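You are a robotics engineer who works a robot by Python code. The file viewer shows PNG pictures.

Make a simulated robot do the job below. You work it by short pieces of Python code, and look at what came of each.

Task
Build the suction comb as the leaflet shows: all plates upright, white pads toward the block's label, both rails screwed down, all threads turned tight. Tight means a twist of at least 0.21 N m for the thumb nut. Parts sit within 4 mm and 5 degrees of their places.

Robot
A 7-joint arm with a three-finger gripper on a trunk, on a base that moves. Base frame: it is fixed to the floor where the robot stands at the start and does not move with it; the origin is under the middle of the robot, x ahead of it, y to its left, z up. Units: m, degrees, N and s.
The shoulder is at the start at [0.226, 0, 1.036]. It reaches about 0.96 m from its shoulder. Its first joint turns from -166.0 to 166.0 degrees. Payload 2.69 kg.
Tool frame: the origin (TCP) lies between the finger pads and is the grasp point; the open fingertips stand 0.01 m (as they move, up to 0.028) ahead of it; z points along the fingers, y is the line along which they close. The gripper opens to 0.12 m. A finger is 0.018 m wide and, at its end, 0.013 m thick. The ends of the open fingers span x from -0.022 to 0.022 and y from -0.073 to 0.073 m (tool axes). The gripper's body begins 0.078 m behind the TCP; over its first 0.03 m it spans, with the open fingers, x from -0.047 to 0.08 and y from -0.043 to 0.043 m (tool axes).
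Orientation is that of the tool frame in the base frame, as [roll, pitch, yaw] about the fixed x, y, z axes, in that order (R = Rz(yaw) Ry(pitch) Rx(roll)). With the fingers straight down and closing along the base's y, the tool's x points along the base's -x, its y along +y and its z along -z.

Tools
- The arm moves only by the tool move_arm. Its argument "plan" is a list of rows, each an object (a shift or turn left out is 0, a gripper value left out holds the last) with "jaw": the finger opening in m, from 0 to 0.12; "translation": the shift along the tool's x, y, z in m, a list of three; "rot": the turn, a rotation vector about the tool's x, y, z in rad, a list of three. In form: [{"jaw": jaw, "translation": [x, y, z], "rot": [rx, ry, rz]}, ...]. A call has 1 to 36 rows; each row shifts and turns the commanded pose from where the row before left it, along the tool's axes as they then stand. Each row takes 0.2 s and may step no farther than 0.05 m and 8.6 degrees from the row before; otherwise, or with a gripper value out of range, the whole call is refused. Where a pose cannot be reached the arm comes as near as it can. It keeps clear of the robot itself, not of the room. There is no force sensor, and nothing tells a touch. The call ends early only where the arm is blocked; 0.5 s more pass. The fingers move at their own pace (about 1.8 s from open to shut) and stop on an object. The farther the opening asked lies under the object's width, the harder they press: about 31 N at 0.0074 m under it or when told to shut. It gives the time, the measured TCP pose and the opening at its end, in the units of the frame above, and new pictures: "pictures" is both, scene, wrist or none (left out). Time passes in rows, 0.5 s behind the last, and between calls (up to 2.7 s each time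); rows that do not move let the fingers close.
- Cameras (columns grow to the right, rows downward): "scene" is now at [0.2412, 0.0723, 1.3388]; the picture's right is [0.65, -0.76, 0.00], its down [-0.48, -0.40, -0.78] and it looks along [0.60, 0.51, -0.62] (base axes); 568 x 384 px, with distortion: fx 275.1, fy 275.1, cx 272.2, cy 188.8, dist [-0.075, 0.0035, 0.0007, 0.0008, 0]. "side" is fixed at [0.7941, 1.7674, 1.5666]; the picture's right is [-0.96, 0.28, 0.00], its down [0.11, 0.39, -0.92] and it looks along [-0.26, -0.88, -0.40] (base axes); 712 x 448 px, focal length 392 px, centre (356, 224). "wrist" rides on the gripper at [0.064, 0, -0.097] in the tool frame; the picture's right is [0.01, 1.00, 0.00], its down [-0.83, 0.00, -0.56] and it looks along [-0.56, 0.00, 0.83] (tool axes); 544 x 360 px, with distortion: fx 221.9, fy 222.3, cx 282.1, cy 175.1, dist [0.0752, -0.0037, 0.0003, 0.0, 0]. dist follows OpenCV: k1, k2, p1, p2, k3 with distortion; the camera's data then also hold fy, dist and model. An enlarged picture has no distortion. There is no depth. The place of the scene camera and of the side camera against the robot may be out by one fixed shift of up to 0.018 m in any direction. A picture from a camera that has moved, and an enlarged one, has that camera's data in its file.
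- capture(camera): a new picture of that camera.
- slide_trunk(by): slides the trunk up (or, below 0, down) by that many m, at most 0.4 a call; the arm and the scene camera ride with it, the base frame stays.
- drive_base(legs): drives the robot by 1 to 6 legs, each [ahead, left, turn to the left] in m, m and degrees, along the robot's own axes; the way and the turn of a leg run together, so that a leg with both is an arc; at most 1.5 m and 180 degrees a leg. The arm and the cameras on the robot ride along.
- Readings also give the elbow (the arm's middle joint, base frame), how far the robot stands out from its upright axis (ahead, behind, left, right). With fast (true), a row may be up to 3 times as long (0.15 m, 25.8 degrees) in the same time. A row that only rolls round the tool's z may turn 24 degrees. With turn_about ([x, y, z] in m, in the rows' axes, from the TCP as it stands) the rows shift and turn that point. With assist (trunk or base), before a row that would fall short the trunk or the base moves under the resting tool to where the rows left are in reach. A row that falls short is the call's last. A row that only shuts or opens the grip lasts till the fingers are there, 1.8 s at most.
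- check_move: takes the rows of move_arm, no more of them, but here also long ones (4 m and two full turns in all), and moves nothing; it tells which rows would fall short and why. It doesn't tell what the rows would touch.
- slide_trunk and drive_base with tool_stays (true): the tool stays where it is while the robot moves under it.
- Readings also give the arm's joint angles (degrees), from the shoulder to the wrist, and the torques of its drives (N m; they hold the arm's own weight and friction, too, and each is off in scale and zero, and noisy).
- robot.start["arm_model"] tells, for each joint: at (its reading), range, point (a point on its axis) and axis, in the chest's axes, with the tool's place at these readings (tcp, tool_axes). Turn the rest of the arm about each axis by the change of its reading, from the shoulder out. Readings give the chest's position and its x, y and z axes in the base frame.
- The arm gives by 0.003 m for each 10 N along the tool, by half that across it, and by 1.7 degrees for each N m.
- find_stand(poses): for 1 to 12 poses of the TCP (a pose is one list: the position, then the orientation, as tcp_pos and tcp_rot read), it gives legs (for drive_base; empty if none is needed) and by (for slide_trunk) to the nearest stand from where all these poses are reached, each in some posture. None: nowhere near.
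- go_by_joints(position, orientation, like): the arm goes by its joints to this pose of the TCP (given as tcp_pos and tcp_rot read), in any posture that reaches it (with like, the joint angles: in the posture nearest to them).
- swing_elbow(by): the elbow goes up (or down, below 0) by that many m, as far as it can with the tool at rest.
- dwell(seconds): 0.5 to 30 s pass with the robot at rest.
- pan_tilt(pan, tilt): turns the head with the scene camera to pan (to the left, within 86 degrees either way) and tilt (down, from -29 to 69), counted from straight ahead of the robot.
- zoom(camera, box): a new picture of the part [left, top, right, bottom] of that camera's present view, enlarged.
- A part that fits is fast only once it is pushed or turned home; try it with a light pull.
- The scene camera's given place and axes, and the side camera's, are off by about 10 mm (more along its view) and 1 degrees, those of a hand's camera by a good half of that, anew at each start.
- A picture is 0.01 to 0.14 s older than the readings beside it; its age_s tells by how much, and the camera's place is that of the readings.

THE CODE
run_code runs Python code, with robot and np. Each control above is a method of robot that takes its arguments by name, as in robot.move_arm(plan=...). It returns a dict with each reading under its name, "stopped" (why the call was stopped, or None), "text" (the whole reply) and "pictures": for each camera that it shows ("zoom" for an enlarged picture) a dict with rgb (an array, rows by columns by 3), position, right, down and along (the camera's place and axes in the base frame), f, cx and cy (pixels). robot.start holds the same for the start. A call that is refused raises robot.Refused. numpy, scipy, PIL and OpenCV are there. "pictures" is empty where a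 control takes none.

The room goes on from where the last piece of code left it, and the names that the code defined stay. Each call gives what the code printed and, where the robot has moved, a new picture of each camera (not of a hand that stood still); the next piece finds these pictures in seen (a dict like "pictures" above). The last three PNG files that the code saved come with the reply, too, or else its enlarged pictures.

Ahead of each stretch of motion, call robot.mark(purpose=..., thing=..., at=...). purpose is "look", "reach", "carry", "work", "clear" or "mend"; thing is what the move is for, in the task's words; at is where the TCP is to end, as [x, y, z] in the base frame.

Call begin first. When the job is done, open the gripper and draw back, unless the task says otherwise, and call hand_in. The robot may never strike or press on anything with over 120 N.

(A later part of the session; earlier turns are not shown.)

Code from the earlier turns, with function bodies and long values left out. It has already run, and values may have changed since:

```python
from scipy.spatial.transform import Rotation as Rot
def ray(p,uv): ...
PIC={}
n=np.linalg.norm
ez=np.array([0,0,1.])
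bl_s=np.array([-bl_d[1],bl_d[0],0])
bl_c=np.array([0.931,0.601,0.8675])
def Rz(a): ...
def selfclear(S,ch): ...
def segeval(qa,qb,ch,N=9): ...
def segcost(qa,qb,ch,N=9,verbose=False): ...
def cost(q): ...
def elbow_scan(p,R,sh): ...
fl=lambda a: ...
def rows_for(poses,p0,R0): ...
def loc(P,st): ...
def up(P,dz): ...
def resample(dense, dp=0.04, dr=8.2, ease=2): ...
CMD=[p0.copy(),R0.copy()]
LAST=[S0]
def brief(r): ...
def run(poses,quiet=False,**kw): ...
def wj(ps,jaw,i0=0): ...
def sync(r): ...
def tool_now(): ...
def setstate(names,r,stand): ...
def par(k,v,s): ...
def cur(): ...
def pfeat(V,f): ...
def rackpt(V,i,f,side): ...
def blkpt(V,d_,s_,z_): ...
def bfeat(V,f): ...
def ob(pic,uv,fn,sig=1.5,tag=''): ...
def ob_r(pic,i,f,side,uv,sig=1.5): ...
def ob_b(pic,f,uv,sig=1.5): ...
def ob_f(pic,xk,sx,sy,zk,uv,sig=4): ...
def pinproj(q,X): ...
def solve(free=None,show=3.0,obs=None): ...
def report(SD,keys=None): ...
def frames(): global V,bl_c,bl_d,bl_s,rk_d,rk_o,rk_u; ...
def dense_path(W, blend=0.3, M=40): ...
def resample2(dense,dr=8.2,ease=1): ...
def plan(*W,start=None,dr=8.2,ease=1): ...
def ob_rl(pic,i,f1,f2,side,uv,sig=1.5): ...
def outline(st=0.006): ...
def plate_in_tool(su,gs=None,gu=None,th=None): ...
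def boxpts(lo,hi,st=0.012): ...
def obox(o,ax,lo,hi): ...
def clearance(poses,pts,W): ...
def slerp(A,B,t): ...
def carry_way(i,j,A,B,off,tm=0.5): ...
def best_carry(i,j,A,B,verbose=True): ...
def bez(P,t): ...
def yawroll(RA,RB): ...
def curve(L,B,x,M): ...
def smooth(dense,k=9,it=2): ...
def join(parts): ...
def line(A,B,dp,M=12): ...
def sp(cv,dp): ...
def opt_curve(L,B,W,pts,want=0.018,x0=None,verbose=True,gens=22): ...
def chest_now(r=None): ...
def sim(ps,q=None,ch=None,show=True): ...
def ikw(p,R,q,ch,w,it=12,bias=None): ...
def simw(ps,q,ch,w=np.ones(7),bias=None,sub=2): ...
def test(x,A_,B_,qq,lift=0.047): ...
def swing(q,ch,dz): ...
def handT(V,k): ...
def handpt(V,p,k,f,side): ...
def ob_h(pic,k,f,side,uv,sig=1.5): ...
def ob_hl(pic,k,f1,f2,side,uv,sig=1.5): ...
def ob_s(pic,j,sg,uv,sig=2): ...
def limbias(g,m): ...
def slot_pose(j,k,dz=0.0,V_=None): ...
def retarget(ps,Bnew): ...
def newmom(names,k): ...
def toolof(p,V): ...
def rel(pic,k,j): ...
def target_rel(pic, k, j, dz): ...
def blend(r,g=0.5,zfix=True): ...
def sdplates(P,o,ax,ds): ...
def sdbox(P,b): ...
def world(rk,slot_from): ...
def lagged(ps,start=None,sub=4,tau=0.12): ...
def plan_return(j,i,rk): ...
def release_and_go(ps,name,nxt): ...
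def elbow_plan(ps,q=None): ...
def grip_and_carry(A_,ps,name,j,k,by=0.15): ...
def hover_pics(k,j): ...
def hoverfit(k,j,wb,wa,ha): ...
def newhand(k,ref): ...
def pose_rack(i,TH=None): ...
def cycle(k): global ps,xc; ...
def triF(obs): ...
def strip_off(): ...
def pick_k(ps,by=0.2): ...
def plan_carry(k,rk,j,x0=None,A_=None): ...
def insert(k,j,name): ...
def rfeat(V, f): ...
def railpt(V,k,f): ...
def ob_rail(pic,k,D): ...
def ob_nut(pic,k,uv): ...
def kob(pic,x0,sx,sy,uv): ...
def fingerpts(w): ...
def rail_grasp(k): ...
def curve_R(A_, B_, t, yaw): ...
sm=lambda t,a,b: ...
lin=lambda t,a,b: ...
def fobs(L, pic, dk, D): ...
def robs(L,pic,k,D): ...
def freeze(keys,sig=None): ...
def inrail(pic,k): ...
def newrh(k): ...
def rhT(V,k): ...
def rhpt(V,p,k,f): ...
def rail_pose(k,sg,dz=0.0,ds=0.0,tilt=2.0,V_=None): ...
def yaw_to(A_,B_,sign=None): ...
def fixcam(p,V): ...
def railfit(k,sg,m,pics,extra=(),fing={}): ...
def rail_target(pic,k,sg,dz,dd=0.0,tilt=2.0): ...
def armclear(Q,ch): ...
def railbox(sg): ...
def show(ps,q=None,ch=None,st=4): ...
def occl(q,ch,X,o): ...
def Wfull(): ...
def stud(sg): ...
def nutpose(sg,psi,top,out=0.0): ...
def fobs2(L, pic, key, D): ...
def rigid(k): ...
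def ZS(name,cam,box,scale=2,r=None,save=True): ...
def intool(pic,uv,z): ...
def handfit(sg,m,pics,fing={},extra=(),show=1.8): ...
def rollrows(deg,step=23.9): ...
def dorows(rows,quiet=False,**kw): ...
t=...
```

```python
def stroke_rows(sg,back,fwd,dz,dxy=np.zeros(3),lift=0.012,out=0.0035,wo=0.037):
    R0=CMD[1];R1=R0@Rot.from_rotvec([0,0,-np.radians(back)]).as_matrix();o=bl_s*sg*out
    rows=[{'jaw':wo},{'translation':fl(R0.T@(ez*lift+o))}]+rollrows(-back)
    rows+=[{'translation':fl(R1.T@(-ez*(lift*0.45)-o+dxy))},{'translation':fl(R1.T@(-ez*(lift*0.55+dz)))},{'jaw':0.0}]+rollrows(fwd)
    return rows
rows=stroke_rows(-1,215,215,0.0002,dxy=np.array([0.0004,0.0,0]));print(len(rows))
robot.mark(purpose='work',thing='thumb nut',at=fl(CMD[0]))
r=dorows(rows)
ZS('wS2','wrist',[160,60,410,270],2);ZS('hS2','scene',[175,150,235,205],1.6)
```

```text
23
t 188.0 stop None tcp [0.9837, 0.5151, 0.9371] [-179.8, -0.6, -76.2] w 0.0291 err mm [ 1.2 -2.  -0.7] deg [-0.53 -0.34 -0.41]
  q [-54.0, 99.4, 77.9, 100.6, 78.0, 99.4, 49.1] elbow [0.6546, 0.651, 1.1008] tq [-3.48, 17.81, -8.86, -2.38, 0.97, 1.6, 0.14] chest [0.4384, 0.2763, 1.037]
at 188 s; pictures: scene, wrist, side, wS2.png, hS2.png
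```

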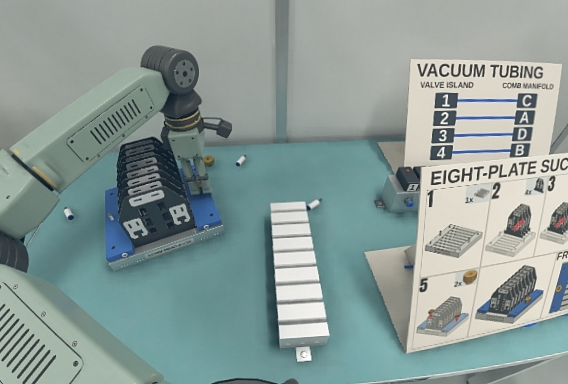

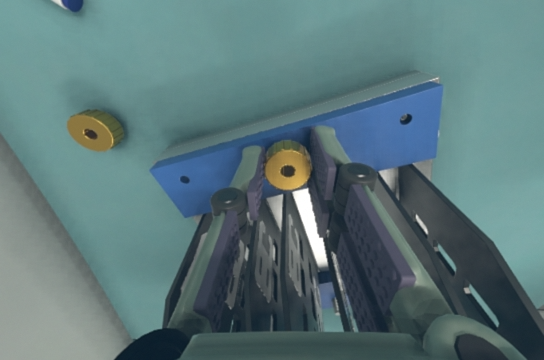

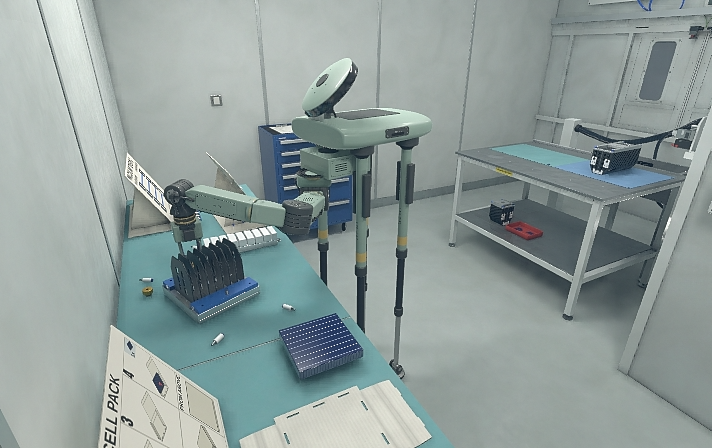

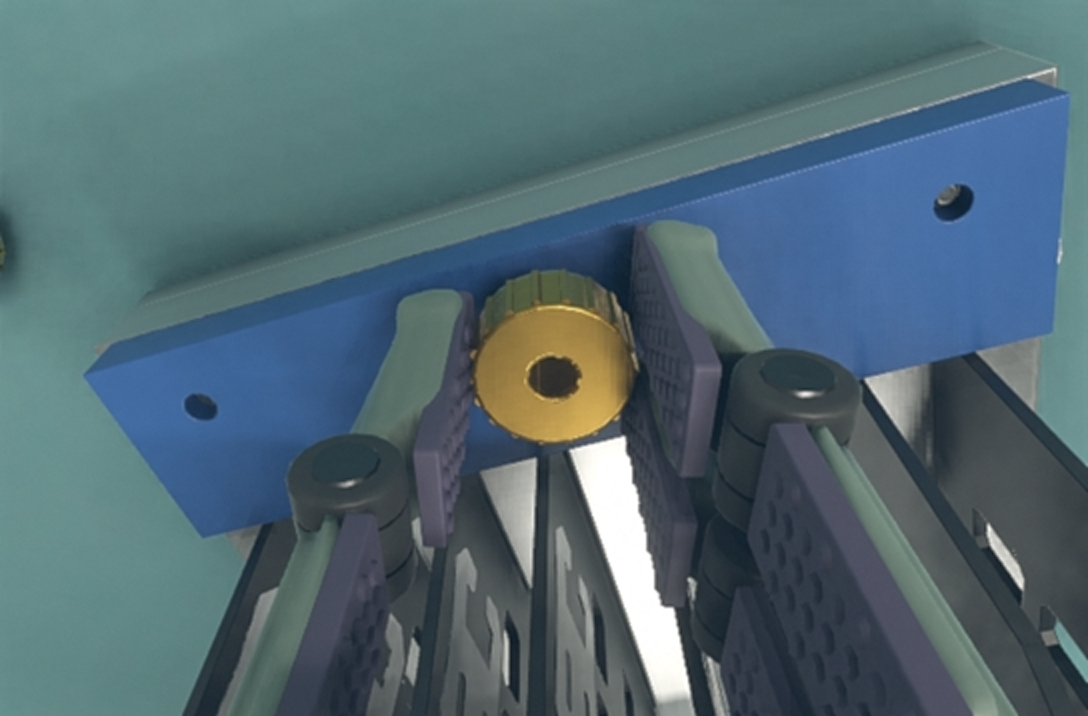

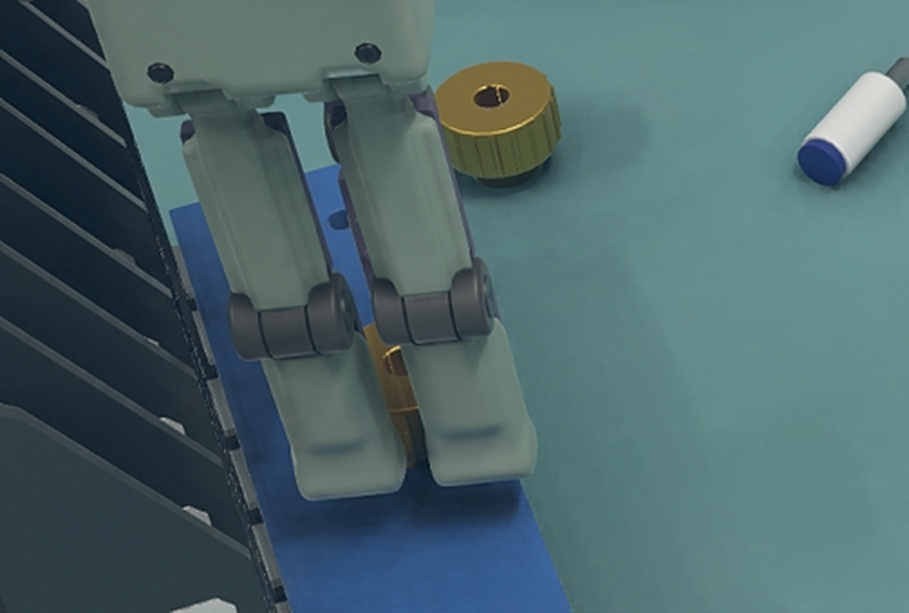

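```python
def nutheight(pic,uv,sg):
    V=cur();c_=fixcam(PIC[pic],V);t,R=toolof(PIC[pic],V);o,v=ray(c_,uv);S=stud(sg)
    s_=((S-o)[:2]@v[:2])/(v[:2]@v[:2]);X=o+v*s_;print('nut top above block',round((X-bl_c)[2]*1000,2),'miss',round(n((X-S)[:2])*1000,2),'in tool',(R.T@(X-t)*1000).round(2))
t,R,S=handfit(-1,'S2',{'wS2':{'hL':(200,406),'hR':(953,202),'oL':(86,374),'iL':(203,537),'oR':(1069,94),'iR':(1053,332),'oRb':(1031,79)}})
print('cmd',CMD[0],'true',t,(t-CMD[0])*1000)
nutheight('wN8',(553,367),-1);nutheight('wS1',(553,366),-1);nutheight('wS2',(553,377),-1)
for k_,D in(('wN8',[(473,365),(636,360)]),('wS1',[(475,362),(634,360)]),('wS2',[(474,372),(636,370)])):
    print(k_,[n(intool(k_,D[0],z_)-intool(k_,D[1],z_)).round(4) for z_ in(.015,.0175)])
ZS('hS2b','scene',[190,172,214,196],1.3);ZS('wS2b','wrist',[255,135,320,195],1.5)
```

```text
rms 0.7
mtS2 [-0.5  0.5 -0.4  0.1 -1.4  5.7] +- [0.3 0.2 0.2 2.8 2.7 1.8]
mhS2 [0. 0. 0.] +- [1. 1. 1.]
msS2 [0. 0. 0.] +- [0.7 0.7 0.7]
stud top in tool [-1.91 -0.79 28.08] tilt [ 0.53  0.42 -0.  ]
cmd [0.9825 0.5171 0.9378] true [0.9837 0.5156 0.9372] [ 1.2315 -1.5208 -0.6574]
nut top above block 40.98 miss 0.07 in tool [-0.19 -0.25 17.43]
nut top above block 39.18 miss 0.63 in tool [-0.48 -0.23 18.22]
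nut top above block 38.57 miss 0.6 in tool [-1.76 -0.25 16.56]
wN8 [np.float64(0.0284), np.float64(0.029)]
wS1 [np.float64(0.0277), np.float64(0.0283)]
wS2 [np.float64(0.0284), np.float64(0.0291)]
at 188 s; pictures: hS2b.png, wS2b.png
```

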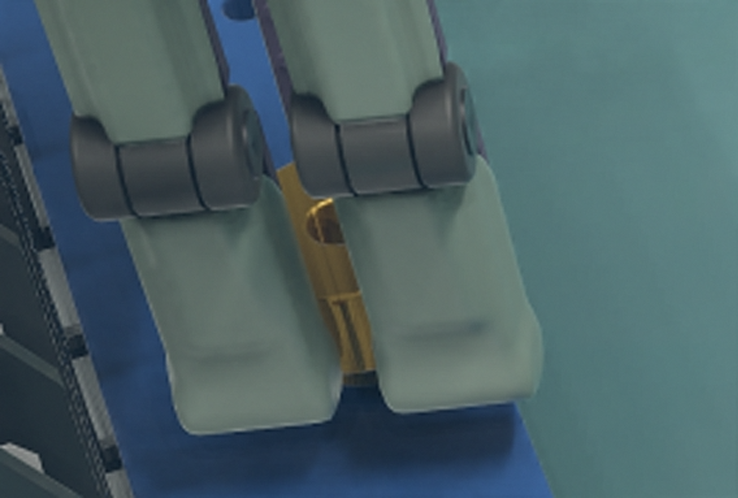

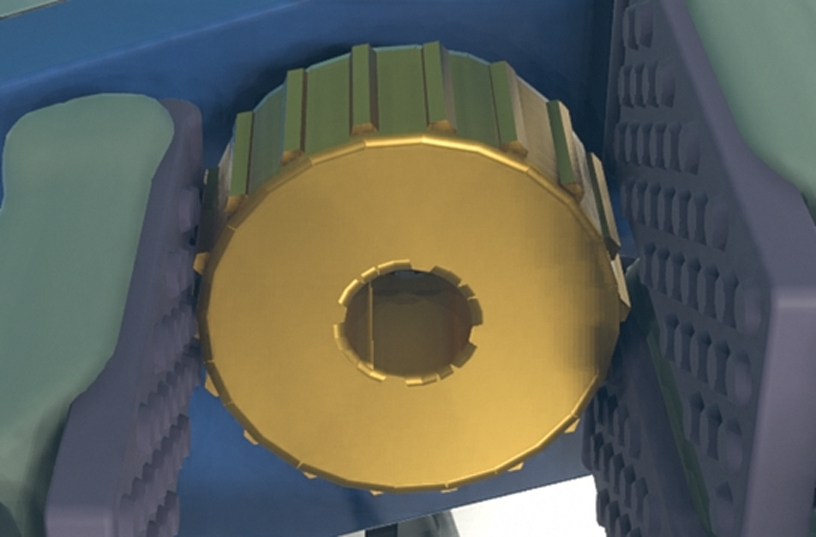

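```python
rows=stroke_rows(-1,215,215,0.0003,dxy=-bl_s*0.0005,out=0.003)[:13]
robot.mark(purpose='reach',thing='thumb nut',at=fl(CMD[0]))
r=dorows(rows)
ZS('wS3','wrist',[160,60,410,270],2);ZS('hS3','scene',[175,150,235,205],1.6)
```

```text
t 191.2 stop None tcp [0.9837, 0.5183, 0.9378] [179.9, -0.1, 139.2] w 0.0374 err mm [0.9 1.6 0.3] deg [ 0.14  0.01 -0.02]
  q [-55.4, 112.3, 88.2, 100.4, 67.9, 87.8, -162.5] elbow [0.6398, 0.6324, 1.1725] tq [-0.09, 15.5, -8.75, -2.6, 0.07, 0.07, 0.14] chest [0.4384, 0.2766, 1.0353]
at 191 s; pictures: scene, wrist, side, wS3.png, hS3.png
```

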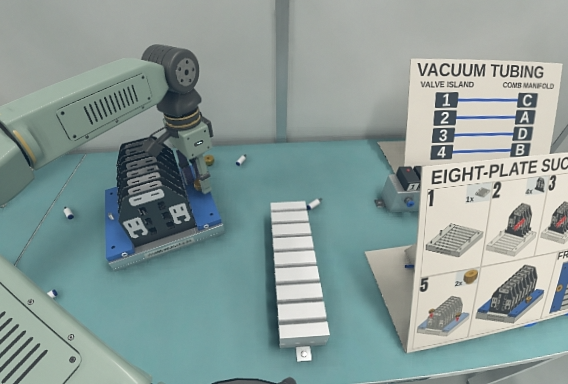

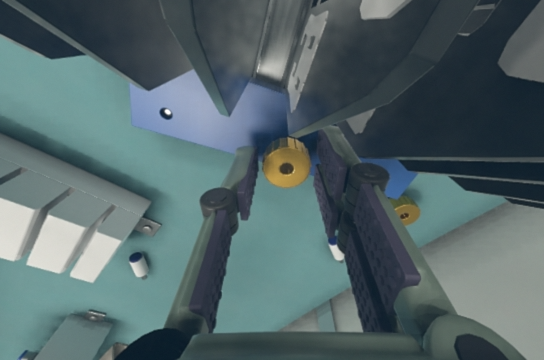

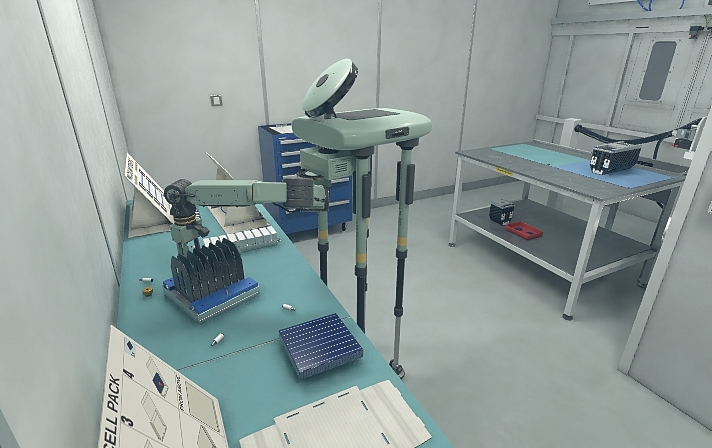

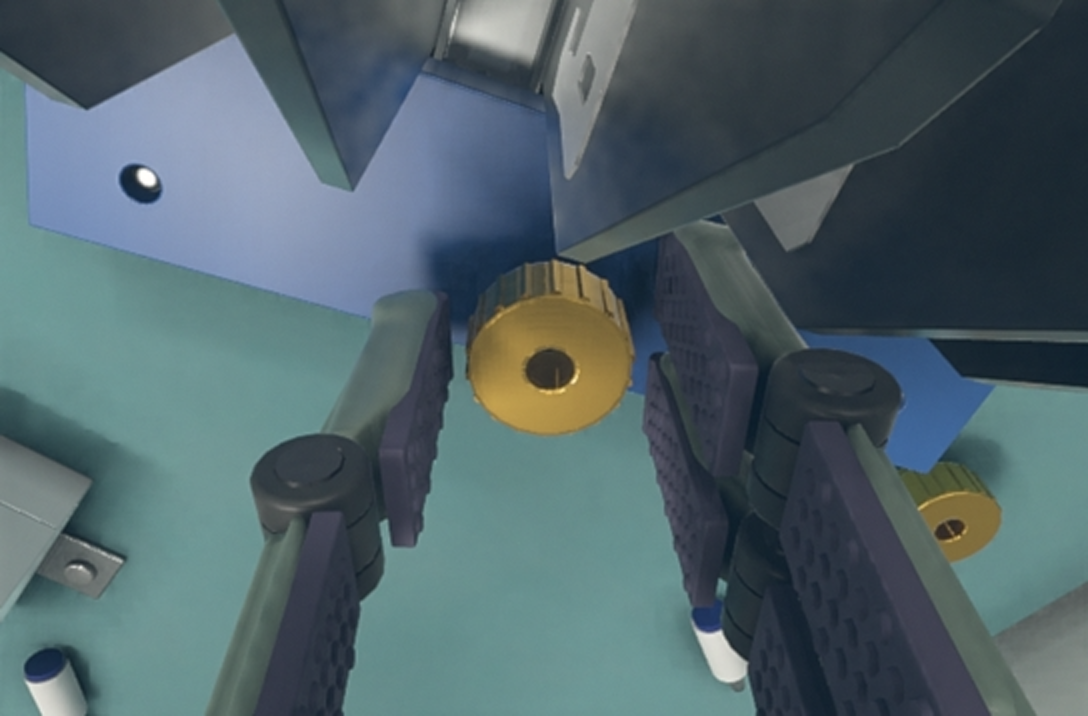

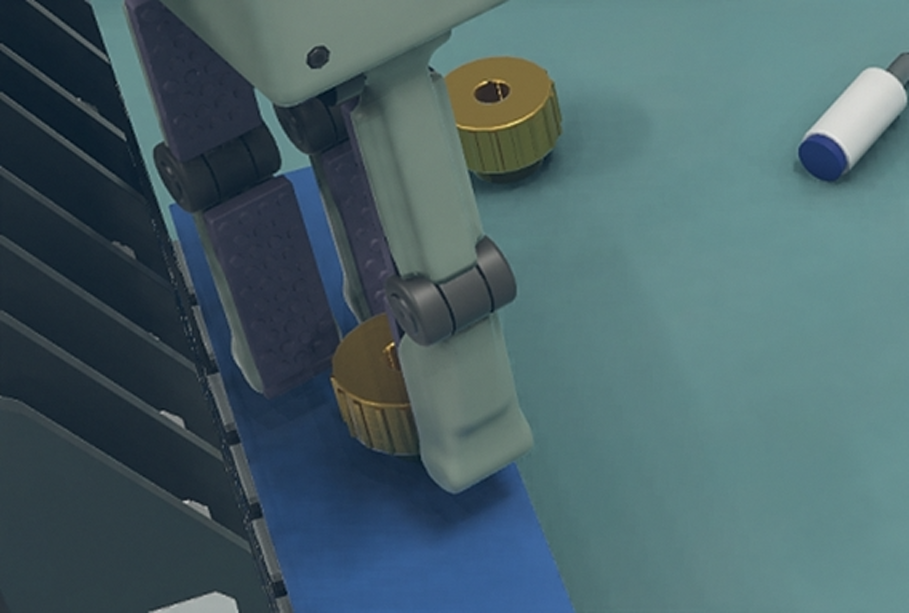

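```python
t,R,S=handfit(-1,'S3',{'wS3':{'hR':(141,183),'oR':(31,224),'oL':(929,474),('oL','iL'):(992,388),('oL','oR'):(368,319),('iL','iR'):(430,74)}})
print('cmd',CMD[0],'true',t,(t-CMD[0])*1000);nutheight('wS3',(550,370),-1)
```

```text
rms 0.65
mtS3 [ 0.6 -0.8 -1.   0.2  1.   0.8] +- [0.3 0.3 0.3 2.8 2.8 2.1]
mhS3 [0. 0. 0.] +- [1. 1. 1.]
msS3 [0. 0. 0.] +- [0.7 0.7 0.7]
stud top in tool [ 0.25 -0.48 28.19] tilt [-0.15 -0.07  0.  ]
cmd [0.9828 0.5167 0.9375] true [0.9848 0.5175 0.9373] [ 2.0178  0.8281 -0.2572]
nut top above block 39.52 miss 0.36 in tool [ 0.26 -0.83 15.72]
at 191 s; pictures: none, as the robot has not moved
```

```python
robot.mark(purpose='work',thing='thumb nut',at=fl(CMD[0]))
r=dorows([{'jaw':0.033,'translation':[0,-0.0004,0]},{'jaw':0.0}]+rollrows(215))
ZS('wS4','wrist',[160,60,410,270],2);ZS('hS4','scene',[190,172,214,196],1.3)
```

```text
t 194.5 stop None tcp [0.984, 0.5157, 0.9372] [-179.9, -0.3, -76.0] w 0.0291 err mm [ 1.5 -0.7 -0.3] deg [-0.27 -0.17 -0.22]
  q [-54.0, 100.3, 78.3, 100.5, 77.5, 99.1, 49.1] elbow [0.6531, 0.6459, 1.1063] tq [-0.47, 16.83, -10.01, -1.01, -0.48, 0.88, 0.06] chest [0.4384, 0.2772, 1.0356]
at 194 s; pictures: scene, wrist, side, wS4.png, hS4.png
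```

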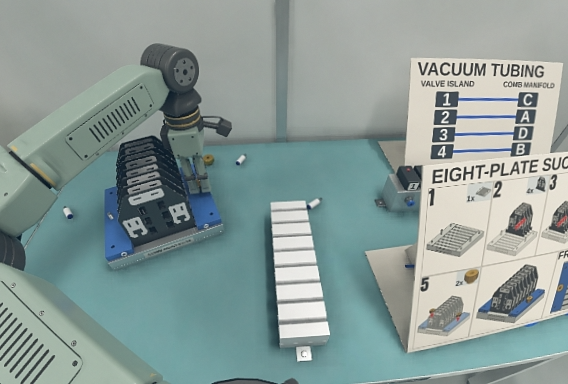

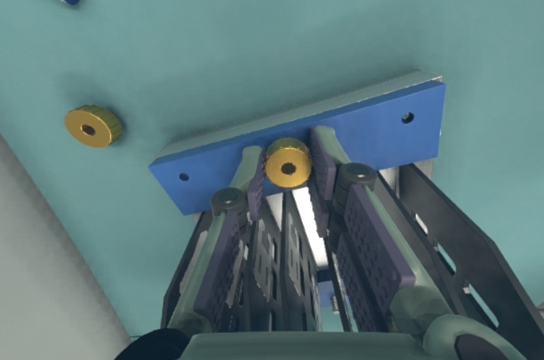

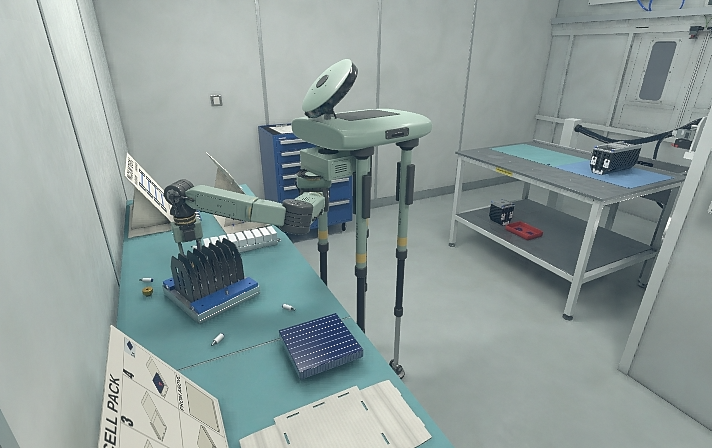

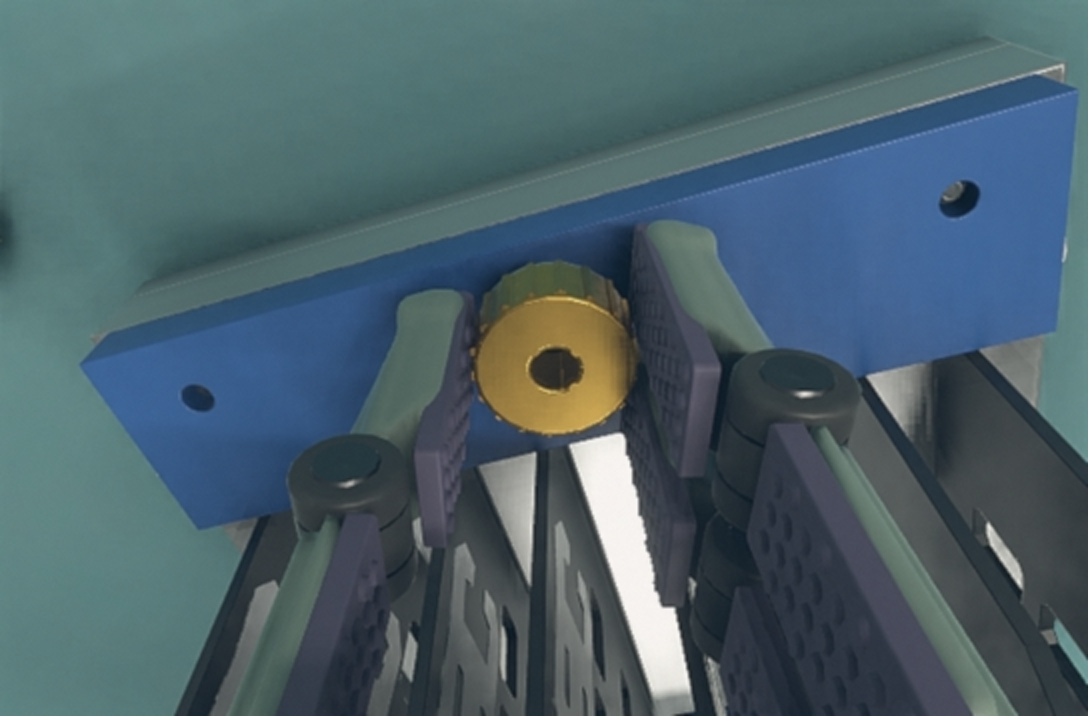

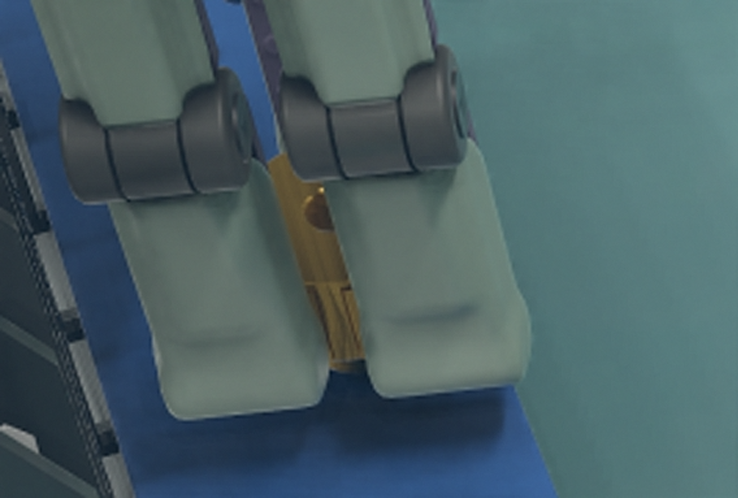

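```python
t,R,S=handfit(-1,'S4',{'wS4':{'hL':(197,398),'hR':(959,199),'oL':(81,364),'iL':(198,529),'oR':(1078,90),'iR':(1057,330),'oRb':(1037,75)}})
print('cmd',CMD[0],'true',t,(t-CMD[0])*1000);nutheight('wS4',(555,369),-1)
# height of the nut's top from the head camera
V=cur()
for k_,uv in(('hS1',(394,349)),('hS2',(397,361)),('hS2b',(331,221)),('hS4',(327,208))):
    c_=fixcam(PIC[k_],V);o,v=ray(c_,uv);S=stud(-1);s_=((S-o)[:2]@v[:2])/(v[:2]@v[:2]);print(k_,((o+v*s_-S)*1000).round(1))
```

```text
rms 0.62
mtS4 [-0.8  1.5 -1.   0.7 -2.  12.9] +- [0.3 0.2 0.2 2.8 2.9 1.9]
mhS4 [0. 0. 0.] +- [1. 1. 1.]
msS4 [0. 0. 0.] +- [0.7 0.7 0.7]
stud top in tool [-0.24 -0.48 27.57] tilt [ 0.22  0.29 -0.  ]
cmd [0.9825 0.5164 0.9375] true [0.9837 0.5171 0.9367] [ 1.2001  0.7545 -0.8765]
nut top above block 37.94 miss 0.61 in tool [-0.15  0.08 16.68]
hS1 [-0.5  0.9 41.2]
hS2 [-0.3  0.6 40. ]
hS2b [-0.1  0.2 39.9]
hS4 [-0.4  0.7 39.3]
at 194 s; pictures: none, as the robot has not moved
```

```python
def back_rows(sg,back,dz,dxy=np.zeros(3),lift=0.012,out=0.003,wo=0.037):
    o=bl_s*sg*out;R=CMD[1].copy();rows=[{'jaw':wo}]
    def add(d,a,jaw=None):
        nonlocal R
        w={'translation':fl(R.T@d),'rot':[0.0,0.0,float(np.radians(a))]}
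        if jaw is not None:w['jaw']=jaw
        rows.append(w);R=R@Rot.from_rotvec(w['rot']).as_matrix()
    add(ez*lift+o,-8.4)
    for w in rollrows(-(back-8.4-8.4-7)):rows.append(w);R=R@Rot.from_rotvec(w['rot']).as_matrix()
    add(-ez*lift*0.3-o+dxy,-8.4);add(-ez*(lift*0.55+dz),-7);add(-ez*lift*0.15,0,0.033)
    return rows
rows=back_rows(-1,215,0.0003)+[{'jaw':0.0235}]+rollrows(215);print(len(rows))
robot.mark(purpose='work',thing='thumb nut',at=fl(CMD[0]))
r=dorows(rows)
ZS('wS5','wrist',[160,60,410,270],2);ZS('hS5','scene',[190,172,214,196],1.3);ZS('wS5b','wrist',[255,135,320,195],1.5)
print([robot.capture(camera='wrist').get('joint torques') for _ in range(3)])
```

```text
23
t 200.2 stop None tcp [0.9846, 0.5175, 0.9369] [-179.8, -0.3, -75.9] w 0.0287 err mm [ 2.1  1.1 -0.3] deg [-0.24 -0.27 -0.11]
  q [-54.2, 100.4, 78.8, 100.7, 77.6, 98.5, 49.1] elbow [0.6509, 0.648, 1.1085] tq [-0.39, 15.81, -8.97, -0.48, -0.61, 0.65, 0.14] chest [0.4379, 0.2769, 1.0373]
[None, None, None]
at 200 s; pictures: scene, wrist, side, wS5.png, hS5.png, wS5b.png
```

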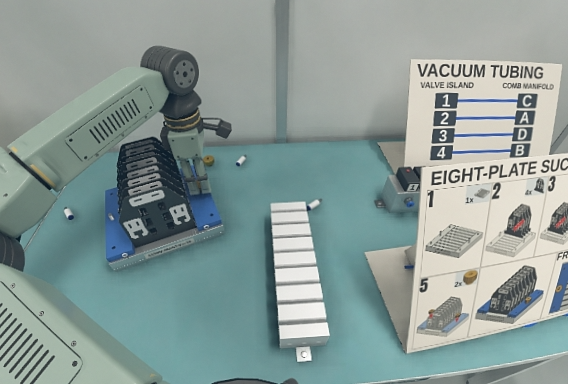

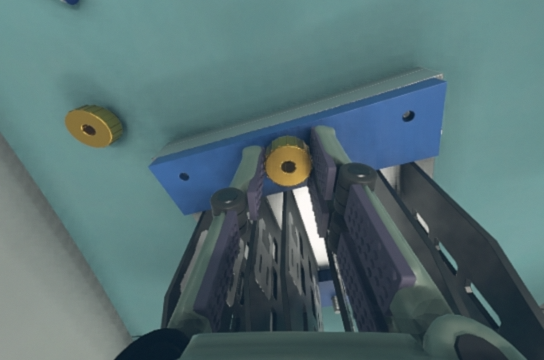

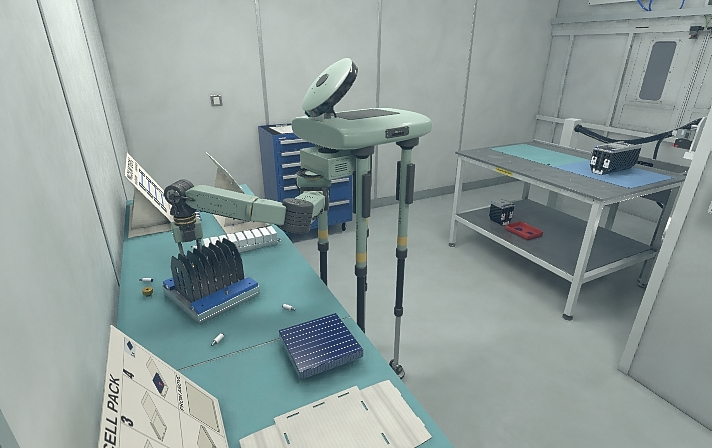

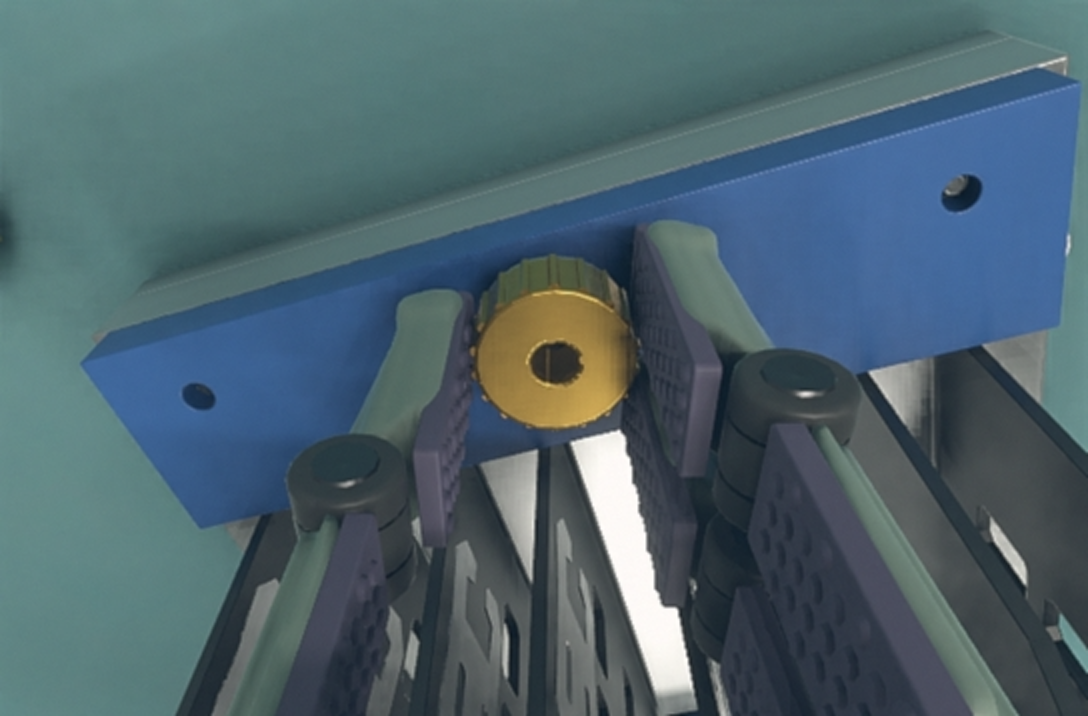

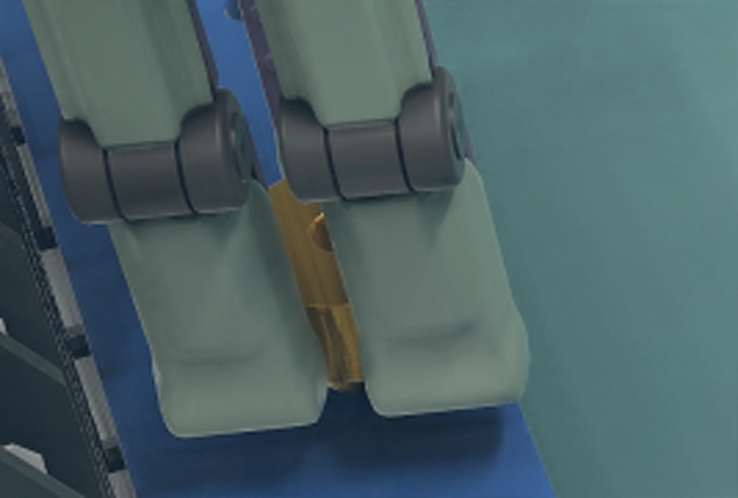

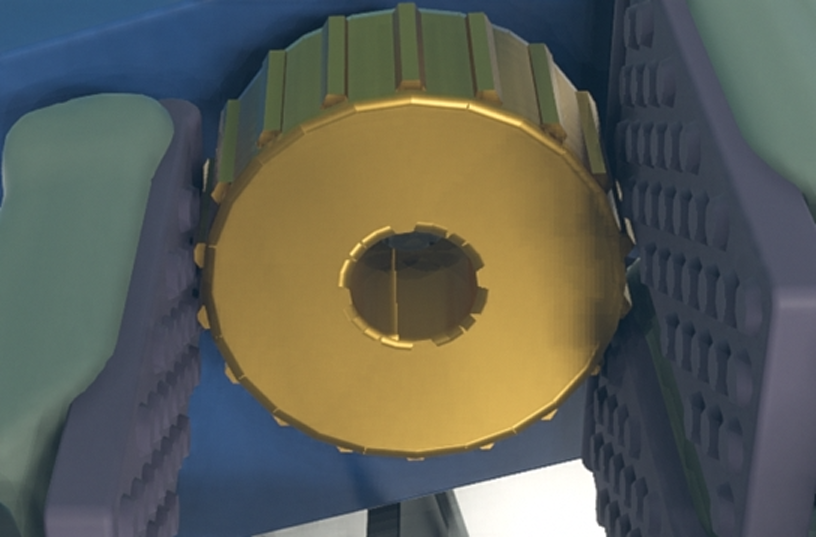

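```python
t,R,S=handfit(-1,'S5',{'wS5':{'hL':(198,396),'hR':(961,192),'oL':(82,361),'iL':(201,528),'oR':(1080,84),'iR':(1060,325),'oRb':(1040,69)}})
print('cmd',CMD[0],'true',t,(t-CMD[0])*1000);nutheight('wS5',(555,363),-1)
for k_,D in(('wS2b',[(200,305),(619,310)]),('wS5b',[(205,272),(622,280)])):
    print(k_,[n(intool(k_,D[0],z_)-intool(k_,D[1],z_)).round(4) for z_ in(.015,.0175)])
```

```text
rms 0.78
mtS5 [-1.4  0.5 -0.5 -0.1 -1.1  7.5] +- [0.3 0.2 0.2 2.8 2.7 1.9]
mhS5 [0. 0. 0.] +- [1. 1. 1.]
msS5 [0. 0. 0.] +- [0.7 0.7 0.7]
stud top in tool [ 0.53 -0.23 27.75] tilt [ 0.25  0.33 -0.  ]
cmd [0.9825 0.5164 0.9372] true [0.9837 0.5179 0.9368] [ 1.2228  1.5712 -0.4084]
nut top above block 37.31 miss 0.38 in tool [ 0.61  0.09 17.49]
wS2b [np.float64(0.0284), np.float64(0.0291)]
wS5b [np.float64(0.028), np.float64(0.0286)]
at 200 s; pictures: none, as the robot has not moved
```

```python
rows=back_rows(-1,215,0.0005,dxy=bl_s*0.0003)+[{'jaw':0.0258}]+rollrows(215)
robot.mark(purpose='work',thing='thumb nut',at=fl(CMD[0]))
r=dorows(rows)
ZS('wS6','wrist',[160,60,410,270],2);ZS('hS6','scene',[190,172,214,196],1.3);ZS('wS6b','wrist',[255,135,320,195],1.5)
```

```text
t 205.9 stop None tcp [0.9832, 0.5166, 0.9351] [-179.7, -0.3, -75.9] w 0.0287 err mm [ 0.8 -0.  -1.6] deg [-0.22 -0.36 -0.11]
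  q [-54.4, 101.0, 79.3, 100.7, 77.0, 97.9, 49.2] elbow [0.65, 0.6487, 1.1125] tq [-1.54, 16.58, -8.82, -0.61, -0.31, 0.96, 0.15] chest [0.4372, 0.2774, 1.0366]
at 206 s; pictures: scene, wrist, side, wS6.png, hS6.png, wS6b.png
```

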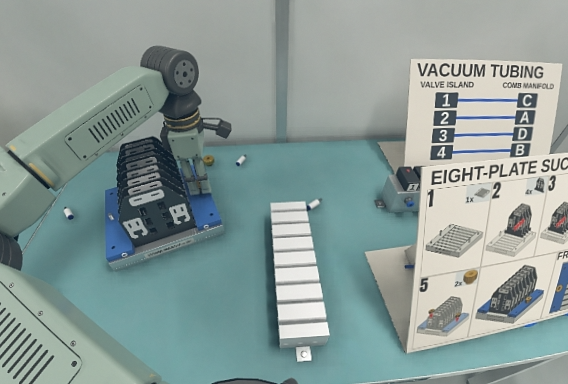

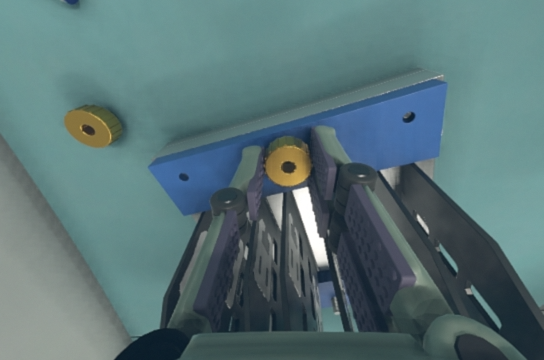

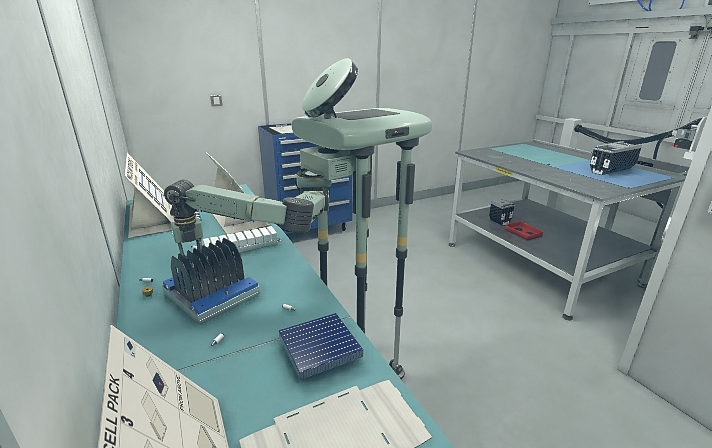

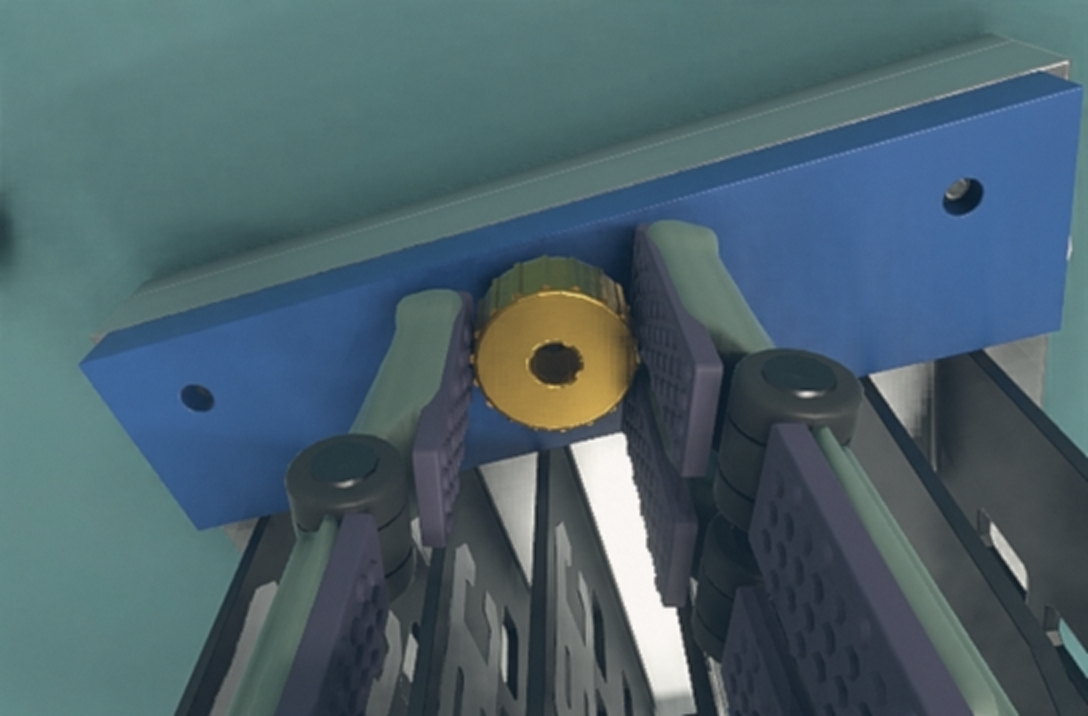

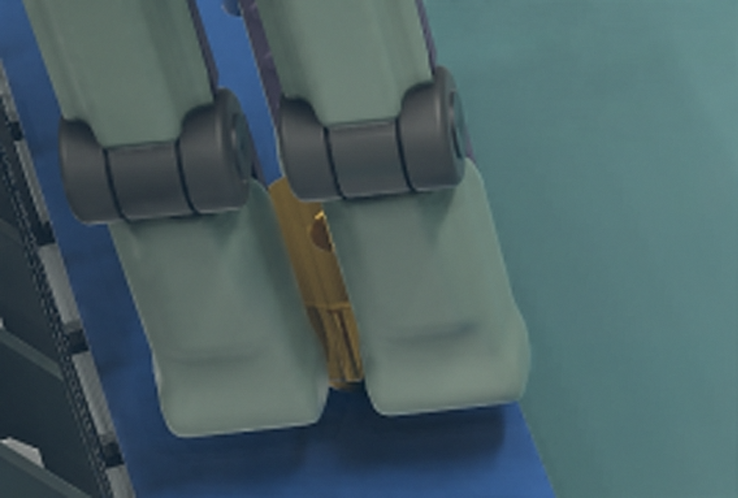

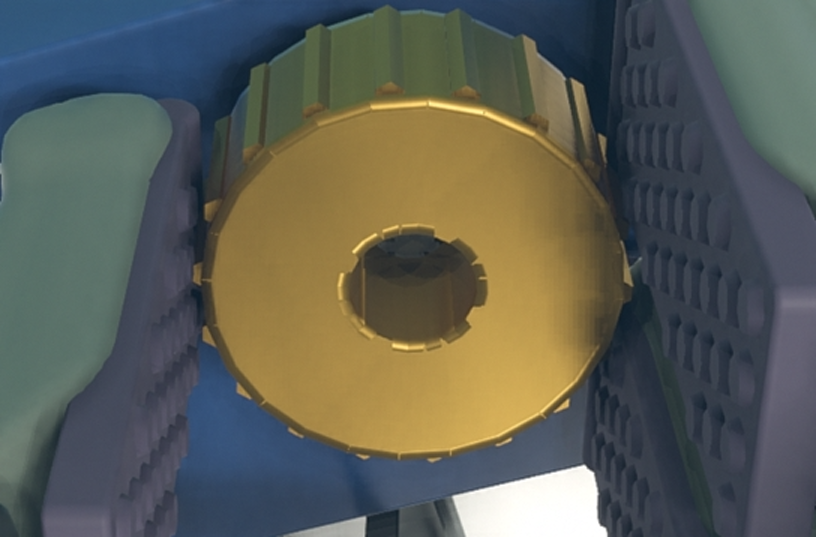

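```python
t,R,S=handfit(-1,'S6',{'wS6':{'hL':(197,398),'hR':(963,196),'oL':(81,364),'iL':(198,529),'oR':(1082,87),'iR':(1061,329),'oRb':(1042,72)}});nutheight('wS6',(555,364),-1)
rows=back_rows(-1,215,0.0006)+[{'jaw':0.0258}]+rollrows(215)
robot.mark(purpose='work',thing='thumb nut',at=fl(CMD[0]))
r=dorows(rows)
ZS('wS7','wrist',[160,60,410,270],2);ZS('hS7','scene',[190,172,214,196],1.3);ZS('wS7b','wrist',[255,135,320,195],1.5)
```

```text
rms 0.75
mtS6 [-0.2  1.1  0.5  0.5 -1.6  8.6] +- [0.3 0.2 0.2 2.8 2.8 1.9]
mhS6 [0. 0. 0.] +- [1. 1. 1.]
msS6 [0. 0. 0.] +- [0.7 0.7 0.7]
stud top in tool [ 0.27 -0.41 26.96] tilt [ 0.18  0.46 -0.  ]
nut top above block 36.44 miss 0.58 in tool [ 0.36  0.1  17.56]
t 211.8 stop None tcp [0.983, 0.517, 0.9339] [-179.9, -0.3, -76.1] w 0.0292 err mm [ 0.6  0.4 -2.2] deg [-0.27 -0.17 -0.32]
  q [-54.3, 101.3, 79.5, 100.6, 76.7, 97.7, 49.4] elbow [0.6529, 0.6457, 1.1134] tq [-0.9, 16.59, -9.57, -1.0, -0.55, 0.99, 0.08] chest [0.4373, 0.2771, 1.0356]
at 212 s; pictures: scene, wrist, side, wS7.png, hS7.png, wS7b.png
```

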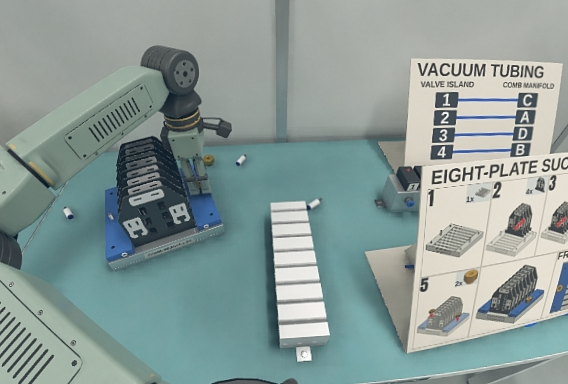

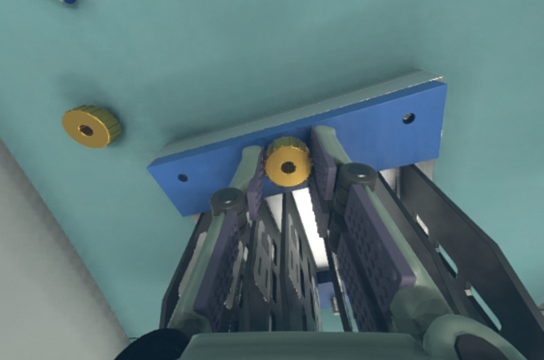

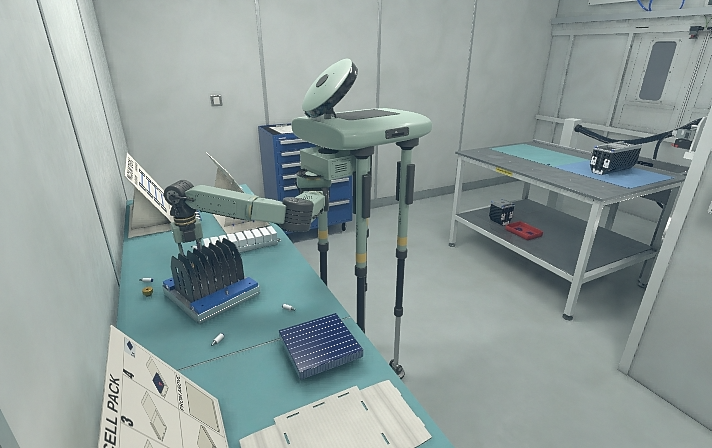

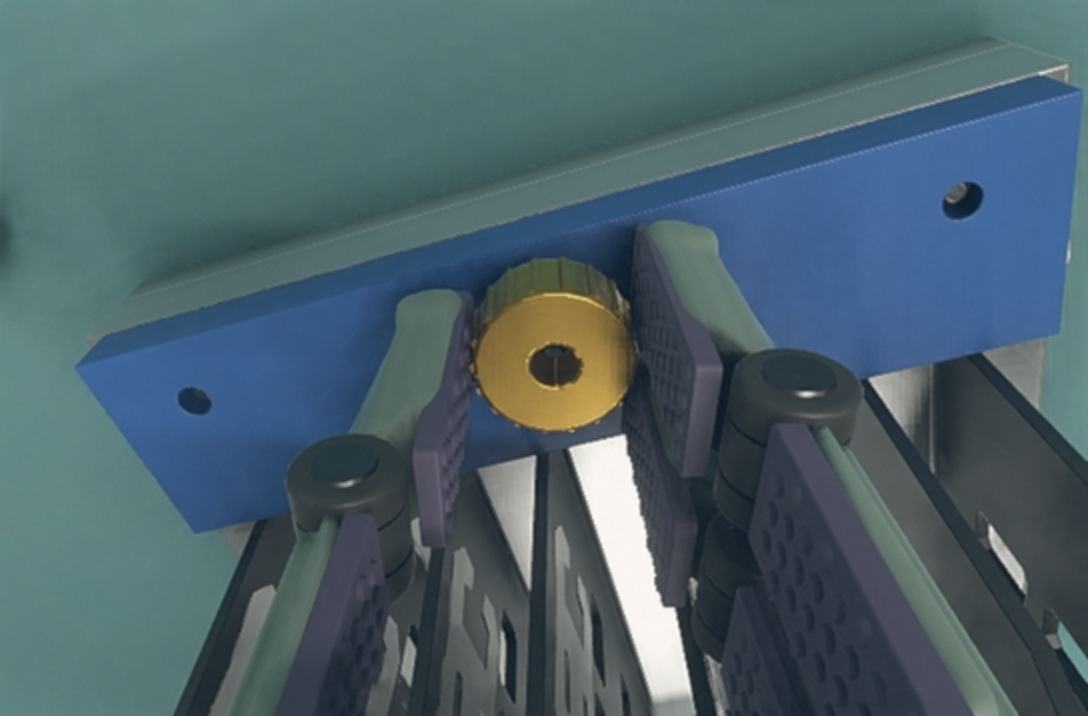

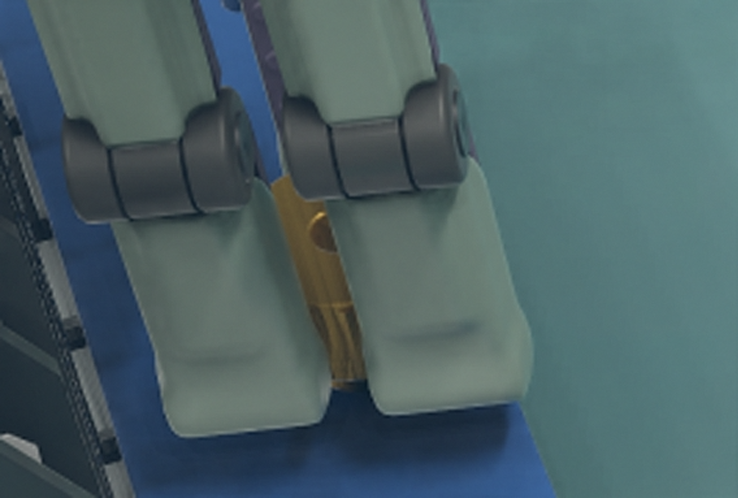

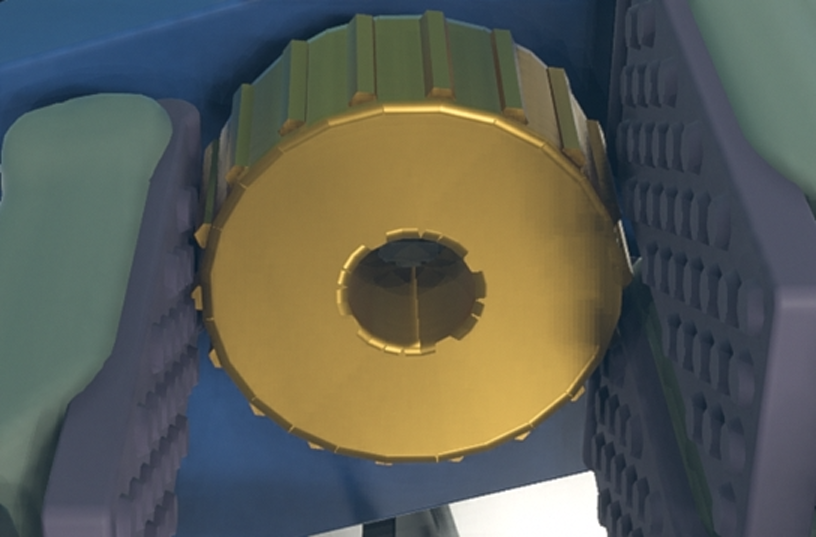

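```python
t,R,S=handfit(-1,'S7',{'wS7':{'hL':(194,401),'hR':(963,200),'oL':(77,367),'iL':(193,532),'oR':(1082,91),'iR':(1060,333),'oRb':(1041,76)}});nutheight('wS7',(555,366),-1)
rows=back_rows(-1,215,0.0010)+[{'jaw':0.025}]+rollrows(90,22.5)
robot.mark(purpose='work',thing='thumb nut',at=fl(CMD[0]))
r=dorows(rows)
ZS('wS8','wrist',[160,60,410,270],1.5);ZS('hS8','scene',[187,170,217,200],1.3);ZS('wS8b','wrist',[255,135,320,195],1.5)
```

```text
rms 0.89
  out wS7 railRiL [193. 532.] [3.5 0.9]
mtS7 [-0.   0.4  0.8  0.3 -1.9 15.2] +- [0.3 0.2 0.2 2.8 2.8 2. ]
mhS7 [0. 0. 0.] +- [1. 1. 1.]
msS7 [0. 0. 0.] +- [0.7 0.7 0.7]
stud top in tool [ 0.   -0.63 26.09] tilt [ 0.25  0.28 -0.  ]
nut top above block 35.84 miss 0.77 in tool [ 0.1  0.1 17.3]
t 216.6 stop None tcp [0.9838, 0.5167, 0.9343] [180.0, -0.5, 49.0] w 0.0292 err mm [ 1.4  0.1 -0.8] deg [ 0.38 -0.33 -0.22]
  q [-54.6, 102.2, 80.4, 101.0, 76.5, 96.6, -75.5] elbow [0.6424, 0.6435, 1.1181] tq [-0.88, 15.81, -9.06, -1.13, -0.33, 0.89, 0.12] chest [0.4372, 0.277, 1.036]
at 217 s; pictures: scene, wrist, side, wS8.png, hS8.png, wS8b.png
```

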